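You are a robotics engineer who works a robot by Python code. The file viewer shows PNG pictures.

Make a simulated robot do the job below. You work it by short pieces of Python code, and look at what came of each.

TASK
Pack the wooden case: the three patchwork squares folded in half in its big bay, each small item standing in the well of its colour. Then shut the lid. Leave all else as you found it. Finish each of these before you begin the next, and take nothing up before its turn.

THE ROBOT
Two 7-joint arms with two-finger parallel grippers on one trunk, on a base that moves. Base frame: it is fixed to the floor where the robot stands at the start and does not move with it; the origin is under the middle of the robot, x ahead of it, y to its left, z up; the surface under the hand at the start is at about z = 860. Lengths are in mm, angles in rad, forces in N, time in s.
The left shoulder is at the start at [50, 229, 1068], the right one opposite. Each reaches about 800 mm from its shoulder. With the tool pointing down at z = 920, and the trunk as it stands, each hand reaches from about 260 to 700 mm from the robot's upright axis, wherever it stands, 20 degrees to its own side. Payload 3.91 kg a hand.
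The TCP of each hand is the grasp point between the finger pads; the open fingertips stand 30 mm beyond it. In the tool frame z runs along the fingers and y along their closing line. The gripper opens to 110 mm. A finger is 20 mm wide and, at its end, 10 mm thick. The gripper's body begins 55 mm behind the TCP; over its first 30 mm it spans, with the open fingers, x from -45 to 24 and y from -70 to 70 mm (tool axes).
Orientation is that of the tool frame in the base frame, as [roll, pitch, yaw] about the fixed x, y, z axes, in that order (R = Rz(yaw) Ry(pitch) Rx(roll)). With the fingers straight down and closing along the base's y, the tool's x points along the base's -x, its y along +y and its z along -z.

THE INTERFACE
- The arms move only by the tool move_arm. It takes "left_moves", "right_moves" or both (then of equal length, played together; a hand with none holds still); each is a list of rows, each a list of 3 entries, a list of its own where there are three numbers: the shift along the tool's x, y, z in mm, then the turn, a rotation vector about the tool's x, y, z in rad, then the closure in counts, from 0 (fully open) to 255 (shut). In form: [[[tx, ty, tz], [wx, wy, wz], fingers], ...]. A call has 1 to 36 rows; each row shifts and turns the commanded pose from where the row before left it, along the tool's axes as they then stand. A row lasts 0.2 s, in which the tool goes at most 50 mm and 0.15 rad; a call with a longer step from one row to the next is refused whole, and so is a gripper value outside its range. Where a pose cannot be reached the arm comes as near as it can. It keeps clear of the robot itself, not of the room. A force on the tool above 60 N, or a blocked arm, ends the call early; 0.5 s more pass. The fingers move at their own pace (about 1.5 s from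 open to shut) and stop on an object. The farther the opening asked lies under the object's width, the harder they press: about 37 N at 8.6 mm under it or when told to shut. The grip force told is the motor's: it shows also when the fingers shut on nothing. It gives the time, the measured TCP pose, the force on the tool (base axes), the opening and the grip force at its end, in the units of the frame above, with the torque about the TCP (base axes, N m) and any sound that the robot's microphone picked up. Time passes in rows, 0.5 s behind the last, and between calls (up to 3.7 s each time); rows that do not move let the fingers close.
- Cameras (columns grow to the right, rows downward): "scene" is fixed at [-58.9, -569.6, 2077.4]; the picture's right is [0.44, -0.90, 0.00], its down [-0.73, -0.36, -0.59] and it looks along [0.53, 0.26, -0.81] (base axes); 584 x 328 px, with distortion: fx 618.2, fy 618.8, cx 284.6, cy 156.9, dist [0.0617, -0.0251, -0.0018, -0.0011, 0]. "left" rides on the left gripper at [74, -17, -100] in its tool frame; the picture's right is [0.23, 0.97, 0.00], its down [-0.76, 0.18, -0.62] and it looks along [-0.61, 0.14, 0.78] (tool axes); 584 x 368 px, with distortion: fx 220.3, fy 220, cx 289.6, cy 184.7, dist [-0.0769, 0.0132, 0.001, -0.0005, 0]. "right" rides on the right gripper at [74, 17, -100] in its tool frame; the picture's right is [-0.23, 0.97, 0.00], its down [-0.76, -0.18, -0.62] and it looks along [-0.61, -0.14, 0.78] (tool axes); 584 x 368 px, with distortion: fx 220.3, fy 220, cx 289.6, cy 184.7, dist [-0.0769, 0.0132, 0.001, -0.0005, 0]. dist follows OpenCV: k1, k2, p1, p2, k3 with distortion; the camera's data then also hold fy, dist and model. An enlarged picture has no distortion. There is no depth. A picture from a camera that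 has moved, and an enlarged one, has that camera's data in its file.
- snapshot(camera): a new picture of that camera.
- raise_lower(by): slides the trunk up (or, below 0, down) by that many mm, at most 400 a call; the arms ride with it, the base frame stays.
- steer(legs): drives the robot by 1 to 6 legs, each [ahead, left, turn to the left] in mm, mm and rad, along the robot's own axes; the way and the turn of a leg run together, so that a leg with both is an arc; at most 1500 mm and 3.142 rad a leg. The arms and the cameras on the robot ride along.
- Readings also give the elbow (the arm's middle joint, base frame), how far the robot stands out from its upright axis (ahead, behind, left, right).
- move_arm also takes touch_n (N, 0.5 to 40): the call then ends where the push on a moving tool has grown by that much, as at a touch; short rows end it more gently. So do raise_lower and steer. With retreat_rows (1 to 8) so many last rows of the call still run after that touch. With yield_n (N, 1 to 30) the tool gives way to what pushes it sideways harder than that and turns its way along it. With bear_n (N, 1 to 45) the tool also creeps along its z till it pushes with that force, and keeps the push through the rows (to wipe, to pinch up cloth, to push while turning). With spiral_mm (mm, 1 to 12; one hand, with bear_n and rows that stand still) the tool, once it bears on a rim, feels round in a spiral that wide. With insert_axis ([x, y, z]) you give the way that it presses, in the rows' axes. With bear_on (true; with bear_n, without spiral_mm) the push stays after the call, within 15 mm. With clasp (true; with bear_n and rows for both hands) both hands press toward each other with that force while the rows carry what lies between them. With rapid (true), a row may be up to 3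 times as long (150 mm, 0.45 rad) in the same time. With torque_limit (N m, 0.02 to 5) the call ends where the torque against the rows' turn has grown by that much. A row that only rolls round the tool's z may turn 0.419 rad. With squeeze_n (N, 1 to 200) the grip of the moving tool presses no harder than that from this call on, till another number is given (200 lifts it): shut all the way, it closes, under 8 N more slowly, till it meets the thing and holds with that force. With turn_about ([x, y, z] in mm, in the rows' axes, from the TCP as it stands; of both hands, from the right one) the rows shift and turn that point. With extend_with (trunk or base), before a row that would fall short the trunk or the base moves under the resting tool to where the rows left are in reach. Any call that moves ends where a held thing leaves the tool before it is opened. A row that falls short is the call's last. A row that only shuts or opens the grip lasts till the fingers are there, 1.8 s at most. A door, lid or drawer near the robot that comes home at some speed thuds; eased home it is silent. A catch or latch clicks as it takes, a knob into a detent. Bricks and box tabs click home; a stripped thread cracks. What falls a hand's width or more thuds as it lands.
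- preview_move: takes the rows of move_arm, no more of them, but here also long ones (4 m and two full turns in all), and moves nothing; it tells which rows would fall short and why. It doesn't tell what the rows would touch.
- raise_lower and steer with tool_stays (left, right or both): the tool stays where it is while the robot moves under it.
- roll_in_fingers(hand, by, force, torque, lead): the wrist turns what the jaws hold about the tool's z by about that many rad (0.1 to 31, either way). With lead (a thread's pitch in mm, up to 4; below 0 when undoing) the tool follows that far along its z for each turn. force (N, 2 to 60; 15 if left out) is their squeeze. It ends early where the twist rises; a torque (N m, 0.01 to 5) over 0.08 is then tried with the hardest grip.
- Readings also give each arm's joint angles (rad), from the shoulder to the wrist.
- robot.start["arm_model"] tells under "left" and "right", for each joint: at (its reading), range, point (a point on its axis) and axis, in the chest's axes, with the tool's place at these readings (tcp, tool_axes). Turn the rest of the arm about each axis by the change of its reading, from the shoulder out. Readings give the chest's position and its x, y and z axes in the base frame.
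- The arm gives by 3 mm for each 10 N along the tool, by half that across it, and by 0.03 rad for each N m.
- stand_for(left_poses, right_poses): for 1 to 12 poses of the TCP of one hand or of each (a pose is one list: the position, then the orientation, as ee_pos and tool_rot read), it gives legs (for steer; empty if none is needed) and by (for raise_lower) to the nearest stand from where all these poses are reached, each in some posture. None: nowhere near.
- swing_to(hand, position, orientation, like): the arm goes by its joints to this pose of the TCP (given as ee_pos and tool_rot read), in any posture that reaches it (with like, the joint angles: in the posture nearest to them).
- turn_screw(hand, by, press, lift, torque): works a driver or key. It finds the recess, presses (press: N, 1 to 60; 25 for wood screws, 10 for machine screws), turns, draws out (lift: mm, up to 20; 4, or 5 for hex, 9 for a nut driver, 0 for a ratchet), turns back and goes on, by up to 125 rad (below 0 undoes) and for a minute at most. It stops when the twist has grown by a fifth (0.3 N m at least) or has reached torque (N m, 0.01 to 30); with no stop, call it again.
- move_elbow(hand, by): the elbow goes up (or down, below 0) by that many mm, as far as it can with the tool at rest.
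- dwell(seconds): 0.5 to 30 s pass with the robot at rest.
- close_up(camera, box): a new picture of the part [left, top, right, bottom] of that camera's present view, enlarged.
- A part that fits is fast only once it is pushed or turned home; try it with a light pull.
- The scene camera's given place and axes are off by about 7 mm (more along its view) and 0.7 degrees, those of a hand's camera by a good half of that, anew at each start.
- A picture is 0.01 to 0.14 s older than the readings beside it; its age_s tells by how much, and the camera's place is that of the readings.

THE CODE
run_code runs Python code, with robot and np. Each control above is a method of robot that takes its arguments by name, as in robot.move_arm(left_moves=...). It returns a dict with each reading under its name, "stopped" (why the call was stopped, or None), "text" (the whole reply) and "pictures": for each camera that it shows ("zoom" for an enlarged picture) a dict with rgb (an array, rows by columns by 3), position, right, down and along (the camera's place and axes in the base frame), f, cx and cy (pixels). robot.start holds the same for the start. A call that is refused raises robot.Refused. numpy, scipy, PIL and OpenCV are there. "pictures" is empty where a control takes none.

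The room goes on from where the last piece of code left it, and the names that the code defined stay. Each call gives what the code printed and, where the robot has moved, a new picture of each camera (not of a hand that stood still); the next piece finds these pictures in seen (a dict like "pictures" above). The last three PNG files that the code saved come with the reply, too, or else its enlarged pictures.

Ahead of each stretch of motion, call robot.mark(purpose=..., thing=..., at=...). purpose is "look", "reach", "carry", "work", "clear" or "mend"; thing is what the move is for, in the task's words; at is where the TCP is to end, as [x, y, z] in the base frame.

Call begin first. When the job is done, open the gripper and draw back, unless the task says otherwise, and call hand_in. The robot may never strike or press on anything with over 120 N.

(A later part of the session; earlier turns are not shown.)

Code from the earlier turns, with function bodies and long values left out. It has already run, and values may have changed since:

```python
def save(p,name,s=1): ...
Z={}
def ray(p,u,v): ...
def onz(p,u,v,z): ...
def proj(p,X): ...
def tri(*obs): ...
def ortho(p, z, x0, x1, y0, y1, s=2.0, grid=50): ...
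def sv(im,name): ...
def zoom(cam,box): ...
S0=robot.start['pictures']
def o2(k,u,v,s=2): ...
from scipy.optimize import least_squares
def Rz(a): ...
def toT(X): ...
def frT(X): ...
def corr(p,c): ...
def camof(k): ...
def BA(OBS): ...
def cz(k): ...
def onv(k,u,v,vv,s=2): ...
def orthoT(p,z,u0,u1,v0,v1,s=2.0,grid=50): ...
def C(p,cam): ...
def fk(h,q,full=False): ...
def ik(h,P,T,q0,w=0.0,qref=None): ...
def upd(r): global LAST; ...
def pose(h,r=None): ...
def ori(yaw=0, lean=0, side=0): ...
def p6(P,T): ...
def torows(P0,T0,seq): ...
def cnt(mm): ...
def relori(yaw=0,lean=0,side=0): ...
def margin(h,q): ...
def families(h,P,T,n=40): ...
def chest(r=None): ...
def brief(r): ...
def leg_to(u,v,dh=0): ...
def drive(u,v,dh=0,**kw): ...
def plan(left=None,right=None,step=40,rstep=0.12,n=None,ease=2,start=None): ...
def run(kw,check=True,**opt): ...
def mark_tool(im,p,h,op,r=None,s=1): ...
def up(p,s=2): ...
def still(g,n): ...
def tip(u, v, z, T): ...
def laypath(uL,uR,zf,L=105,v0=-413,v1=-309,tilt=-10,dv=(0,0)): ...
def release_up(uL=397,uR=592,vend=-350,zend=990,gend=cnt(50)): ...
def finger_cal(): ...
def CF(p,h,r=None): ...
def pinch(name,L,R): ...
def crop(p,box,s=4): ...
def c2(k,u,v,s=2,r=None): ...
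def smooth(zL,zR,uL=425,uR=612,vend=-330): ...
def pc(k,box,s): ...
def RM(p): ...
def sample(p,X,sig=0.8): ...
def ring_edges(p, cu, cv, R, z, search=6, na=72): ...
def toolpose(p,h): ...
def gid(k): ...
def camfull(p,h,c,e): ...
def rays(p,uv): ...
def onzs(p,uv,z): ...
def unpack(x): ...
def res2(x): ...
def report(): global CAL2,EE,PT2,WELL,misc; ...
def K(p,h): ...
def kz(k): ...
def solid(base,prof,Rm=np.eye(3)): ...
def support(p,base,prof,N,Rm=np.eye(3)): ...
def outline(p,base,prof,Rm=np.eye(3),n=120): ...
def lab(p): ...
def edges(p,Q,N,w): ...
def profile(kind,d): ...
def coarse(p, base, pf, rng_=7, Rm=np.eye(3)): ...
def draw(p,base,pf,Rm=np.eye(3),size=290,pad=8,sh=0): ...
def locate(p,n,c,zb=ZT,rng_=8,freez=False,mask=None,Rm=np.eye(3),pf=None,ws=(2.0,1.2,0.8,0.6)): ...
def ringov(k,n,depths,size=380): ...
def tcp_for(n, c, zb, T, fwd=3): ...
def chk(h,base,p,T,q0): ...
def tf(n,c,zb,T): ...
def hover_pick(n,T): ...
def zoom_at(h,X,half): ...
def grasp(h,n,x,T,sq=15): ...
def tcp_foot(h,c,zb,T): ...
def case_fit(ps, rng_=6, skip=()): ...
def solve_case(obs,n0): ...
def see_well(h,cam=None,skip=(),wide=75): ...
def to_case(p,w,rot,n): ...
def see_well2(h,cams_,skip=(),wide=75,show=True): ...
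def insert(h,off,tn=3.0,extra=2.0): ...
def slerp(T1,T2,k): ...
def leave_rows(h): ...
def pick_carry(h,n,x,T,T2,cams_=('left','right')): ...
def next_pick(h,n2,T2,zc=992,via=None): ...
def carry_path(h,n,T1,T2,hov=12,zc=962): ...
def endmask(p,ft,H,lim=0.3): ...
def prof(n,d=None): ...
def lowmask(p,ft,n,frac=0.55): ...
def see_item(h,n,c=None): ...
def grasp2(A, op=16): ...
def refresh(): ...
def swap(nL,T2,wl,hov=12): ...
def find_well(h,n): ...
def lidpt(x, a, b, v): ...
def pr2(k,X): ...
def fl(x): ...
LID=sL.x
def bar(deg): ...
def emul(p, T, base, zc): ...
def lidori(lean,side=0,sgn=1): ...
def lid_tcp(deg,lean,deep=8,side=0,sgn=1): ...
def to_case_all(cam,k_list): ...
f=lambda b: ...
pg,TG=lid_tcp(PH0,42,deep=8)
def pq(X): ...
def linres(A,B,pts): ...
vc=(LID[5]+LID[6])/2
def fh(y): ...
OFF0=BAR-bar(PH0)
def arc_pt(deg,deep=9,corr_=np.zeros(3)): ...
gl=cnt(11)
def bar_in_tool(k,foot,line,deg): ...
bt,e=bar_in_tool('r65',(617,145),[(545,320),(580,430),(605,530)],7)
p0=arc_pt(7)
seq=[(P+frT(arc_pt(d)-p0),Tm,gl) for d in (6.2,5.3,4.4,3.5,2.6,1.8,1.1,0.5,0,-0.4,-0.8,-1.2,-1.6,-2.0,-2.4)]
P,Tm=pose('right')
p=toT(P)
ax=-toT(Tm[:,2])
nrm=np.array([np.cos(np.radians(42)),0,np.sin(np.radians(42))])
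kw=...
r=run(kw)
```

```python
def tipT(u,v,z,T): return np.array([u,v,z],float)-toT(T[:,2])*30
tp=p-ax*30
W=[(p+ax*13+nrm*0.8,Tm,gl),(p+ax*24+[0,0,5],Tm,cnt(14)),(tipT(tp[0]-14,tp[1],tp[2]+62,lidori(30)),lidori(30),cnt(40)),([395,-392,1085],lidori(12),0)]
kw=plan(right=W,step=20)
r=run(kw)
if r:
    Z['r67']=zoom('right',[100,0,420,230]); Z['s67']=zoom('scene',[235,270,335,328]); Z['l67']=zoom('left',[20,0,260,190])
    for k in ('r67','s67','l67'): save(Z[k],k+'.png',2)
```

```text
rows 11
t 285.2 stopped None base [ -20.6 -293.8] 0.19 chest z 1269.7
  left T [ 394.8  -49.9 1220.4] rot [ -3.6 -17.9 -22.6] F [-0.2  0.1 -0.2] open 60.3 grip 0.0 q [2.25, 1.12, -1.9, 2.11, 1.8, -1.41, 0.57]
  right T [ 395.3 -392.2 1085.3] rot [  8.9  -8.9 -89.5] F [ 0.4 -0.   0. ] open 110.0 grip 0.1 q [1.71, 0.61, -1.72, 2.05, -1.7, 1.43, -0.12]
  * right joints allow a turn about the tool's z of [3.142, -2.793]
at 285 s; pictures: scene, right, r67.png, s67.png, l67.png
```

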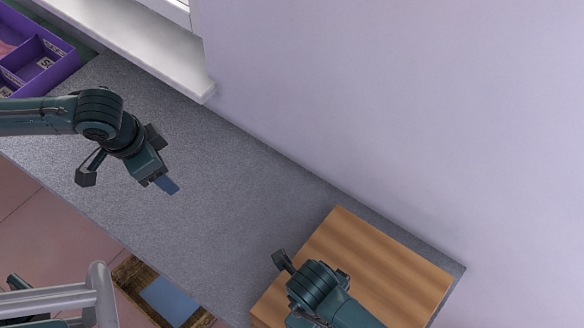

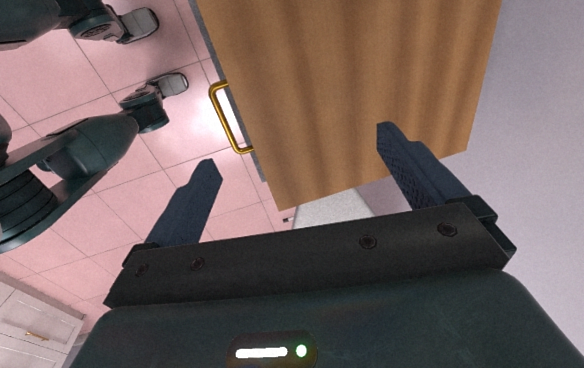

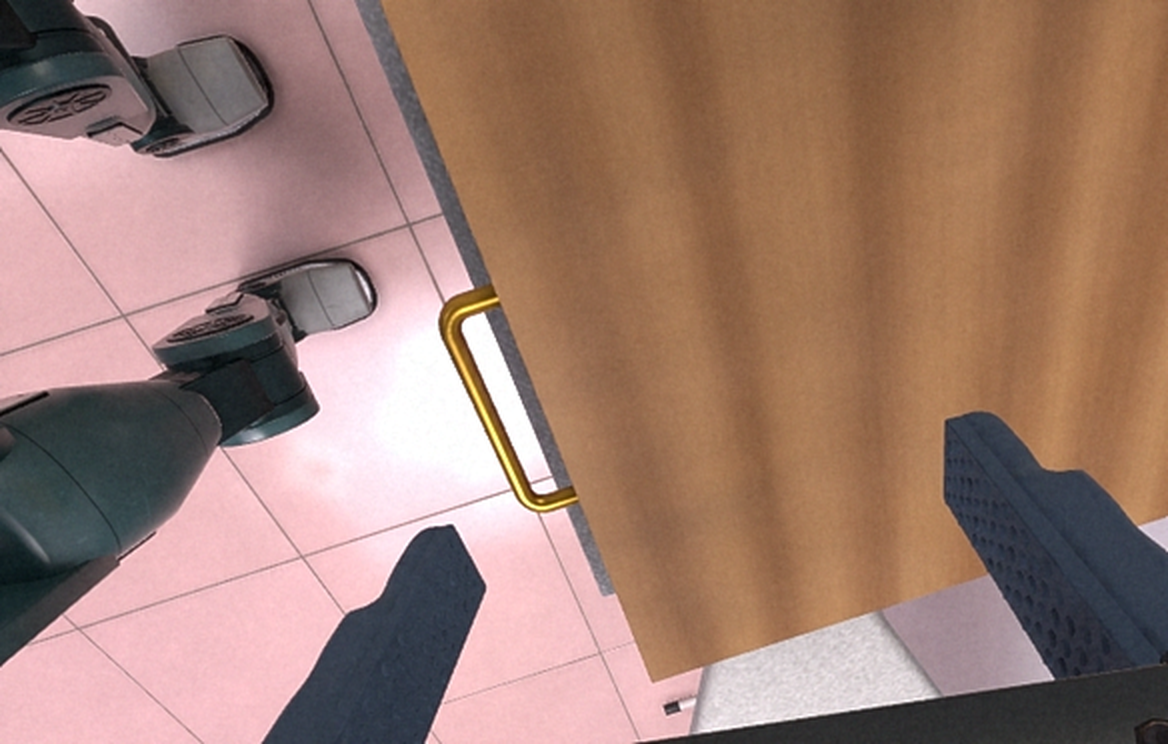

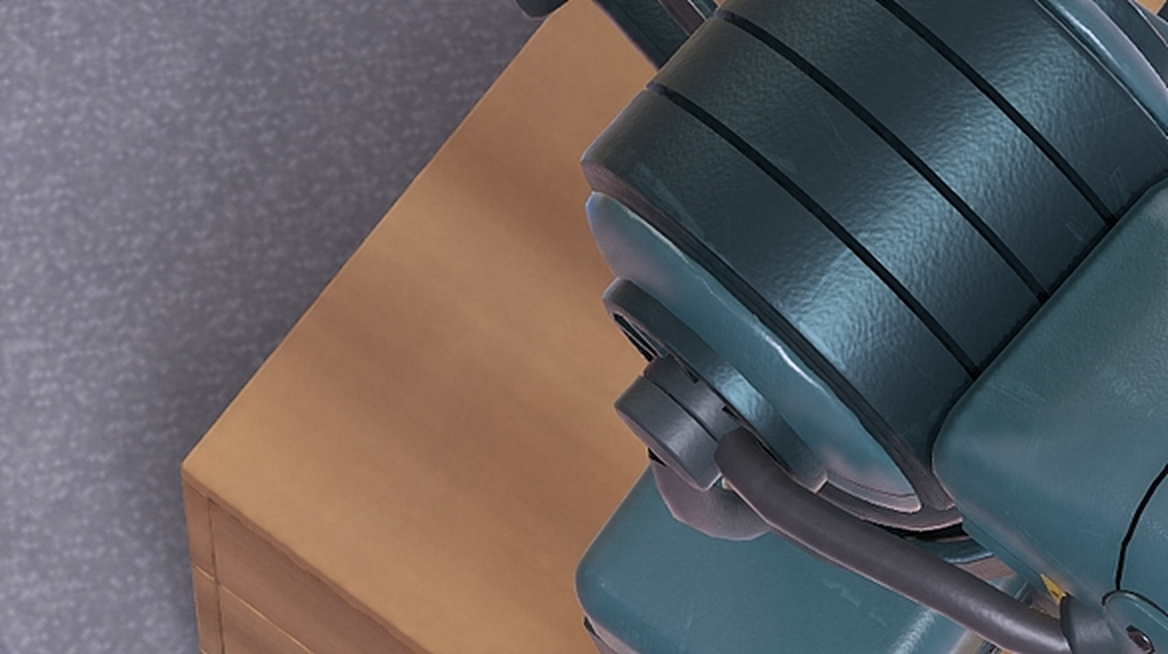

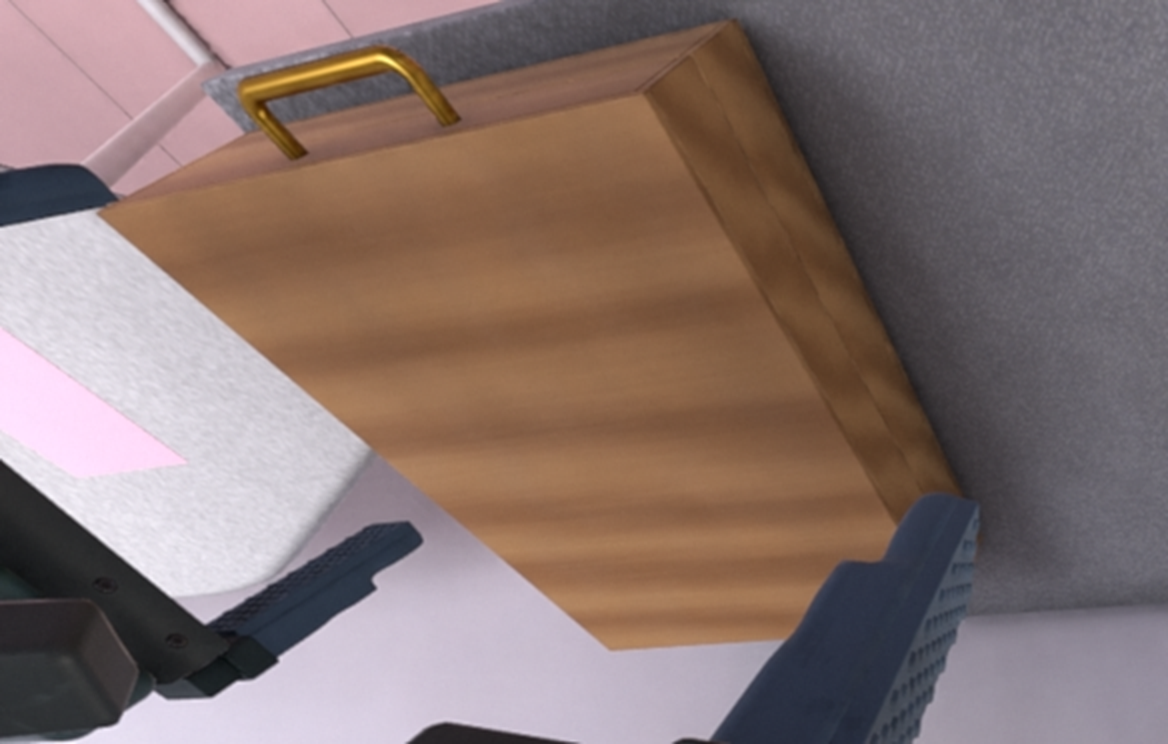

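```python
print('case corner now',toT(onz(kz('s67'),193/2,566/2,907.8)),'at start',toT(onz(kz('sc2'),191/2,607/2,907.8)))
sv(np.vstack([up(S0['scene'],2),up(seen['scene'],2)]),'cmp.png')
```

```text
case corner now [ 368.1 -257.9  907.8] at start [ 367.9 -260.2  907.8]
at 285 s; pictures: cmp.png
```

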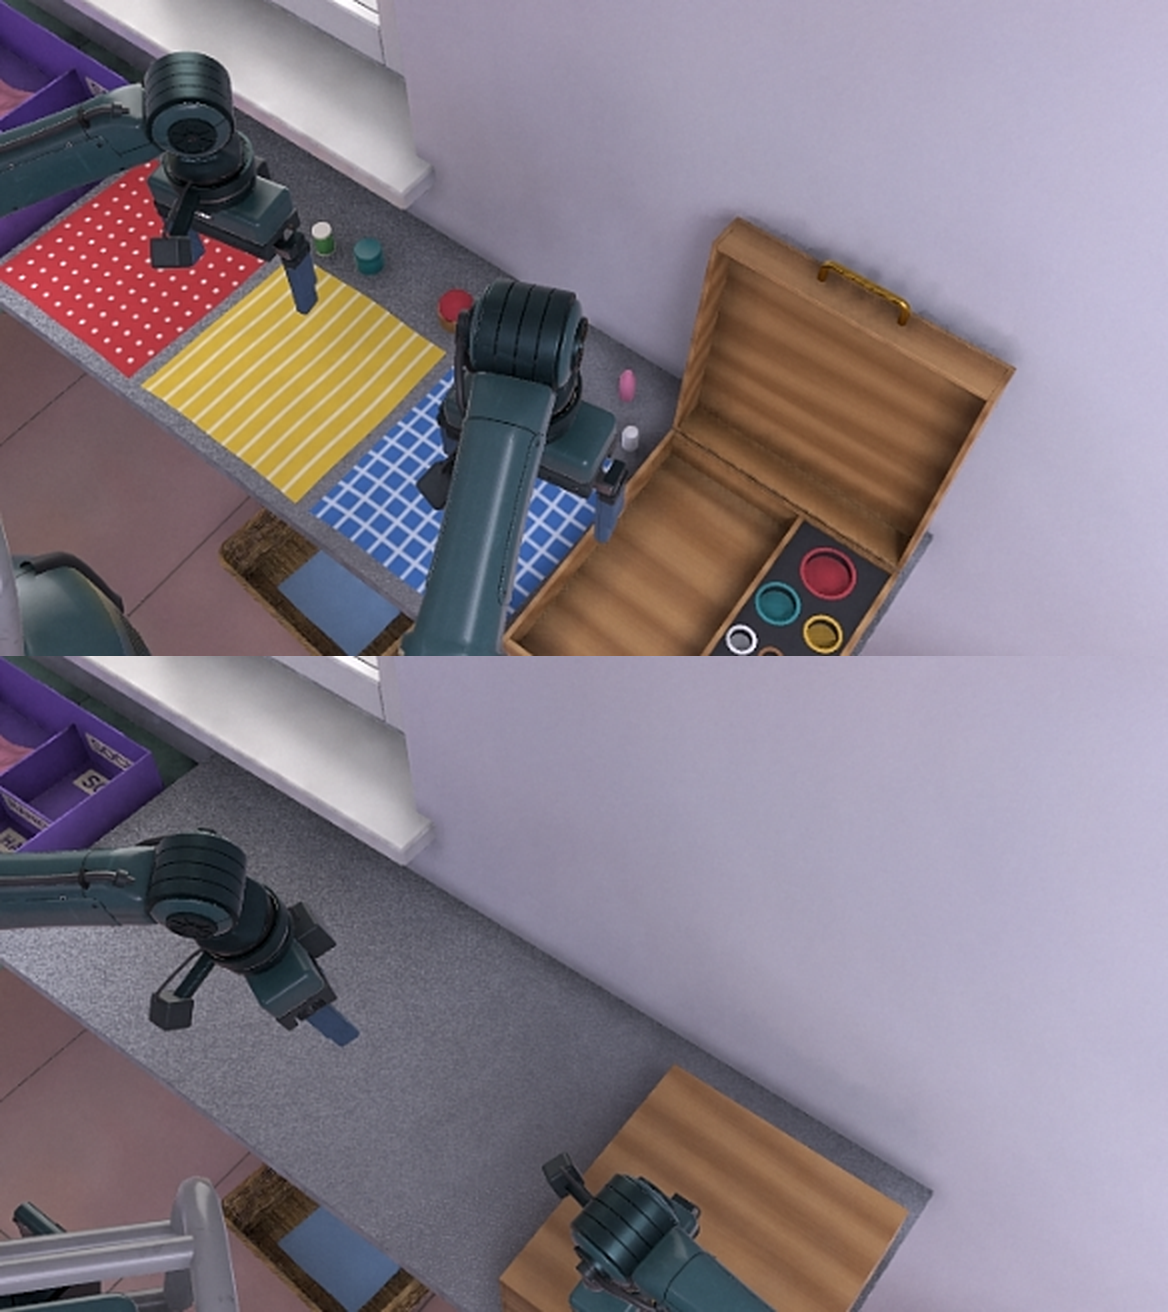

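Request:
hand_in()

```text
Handed in.
```

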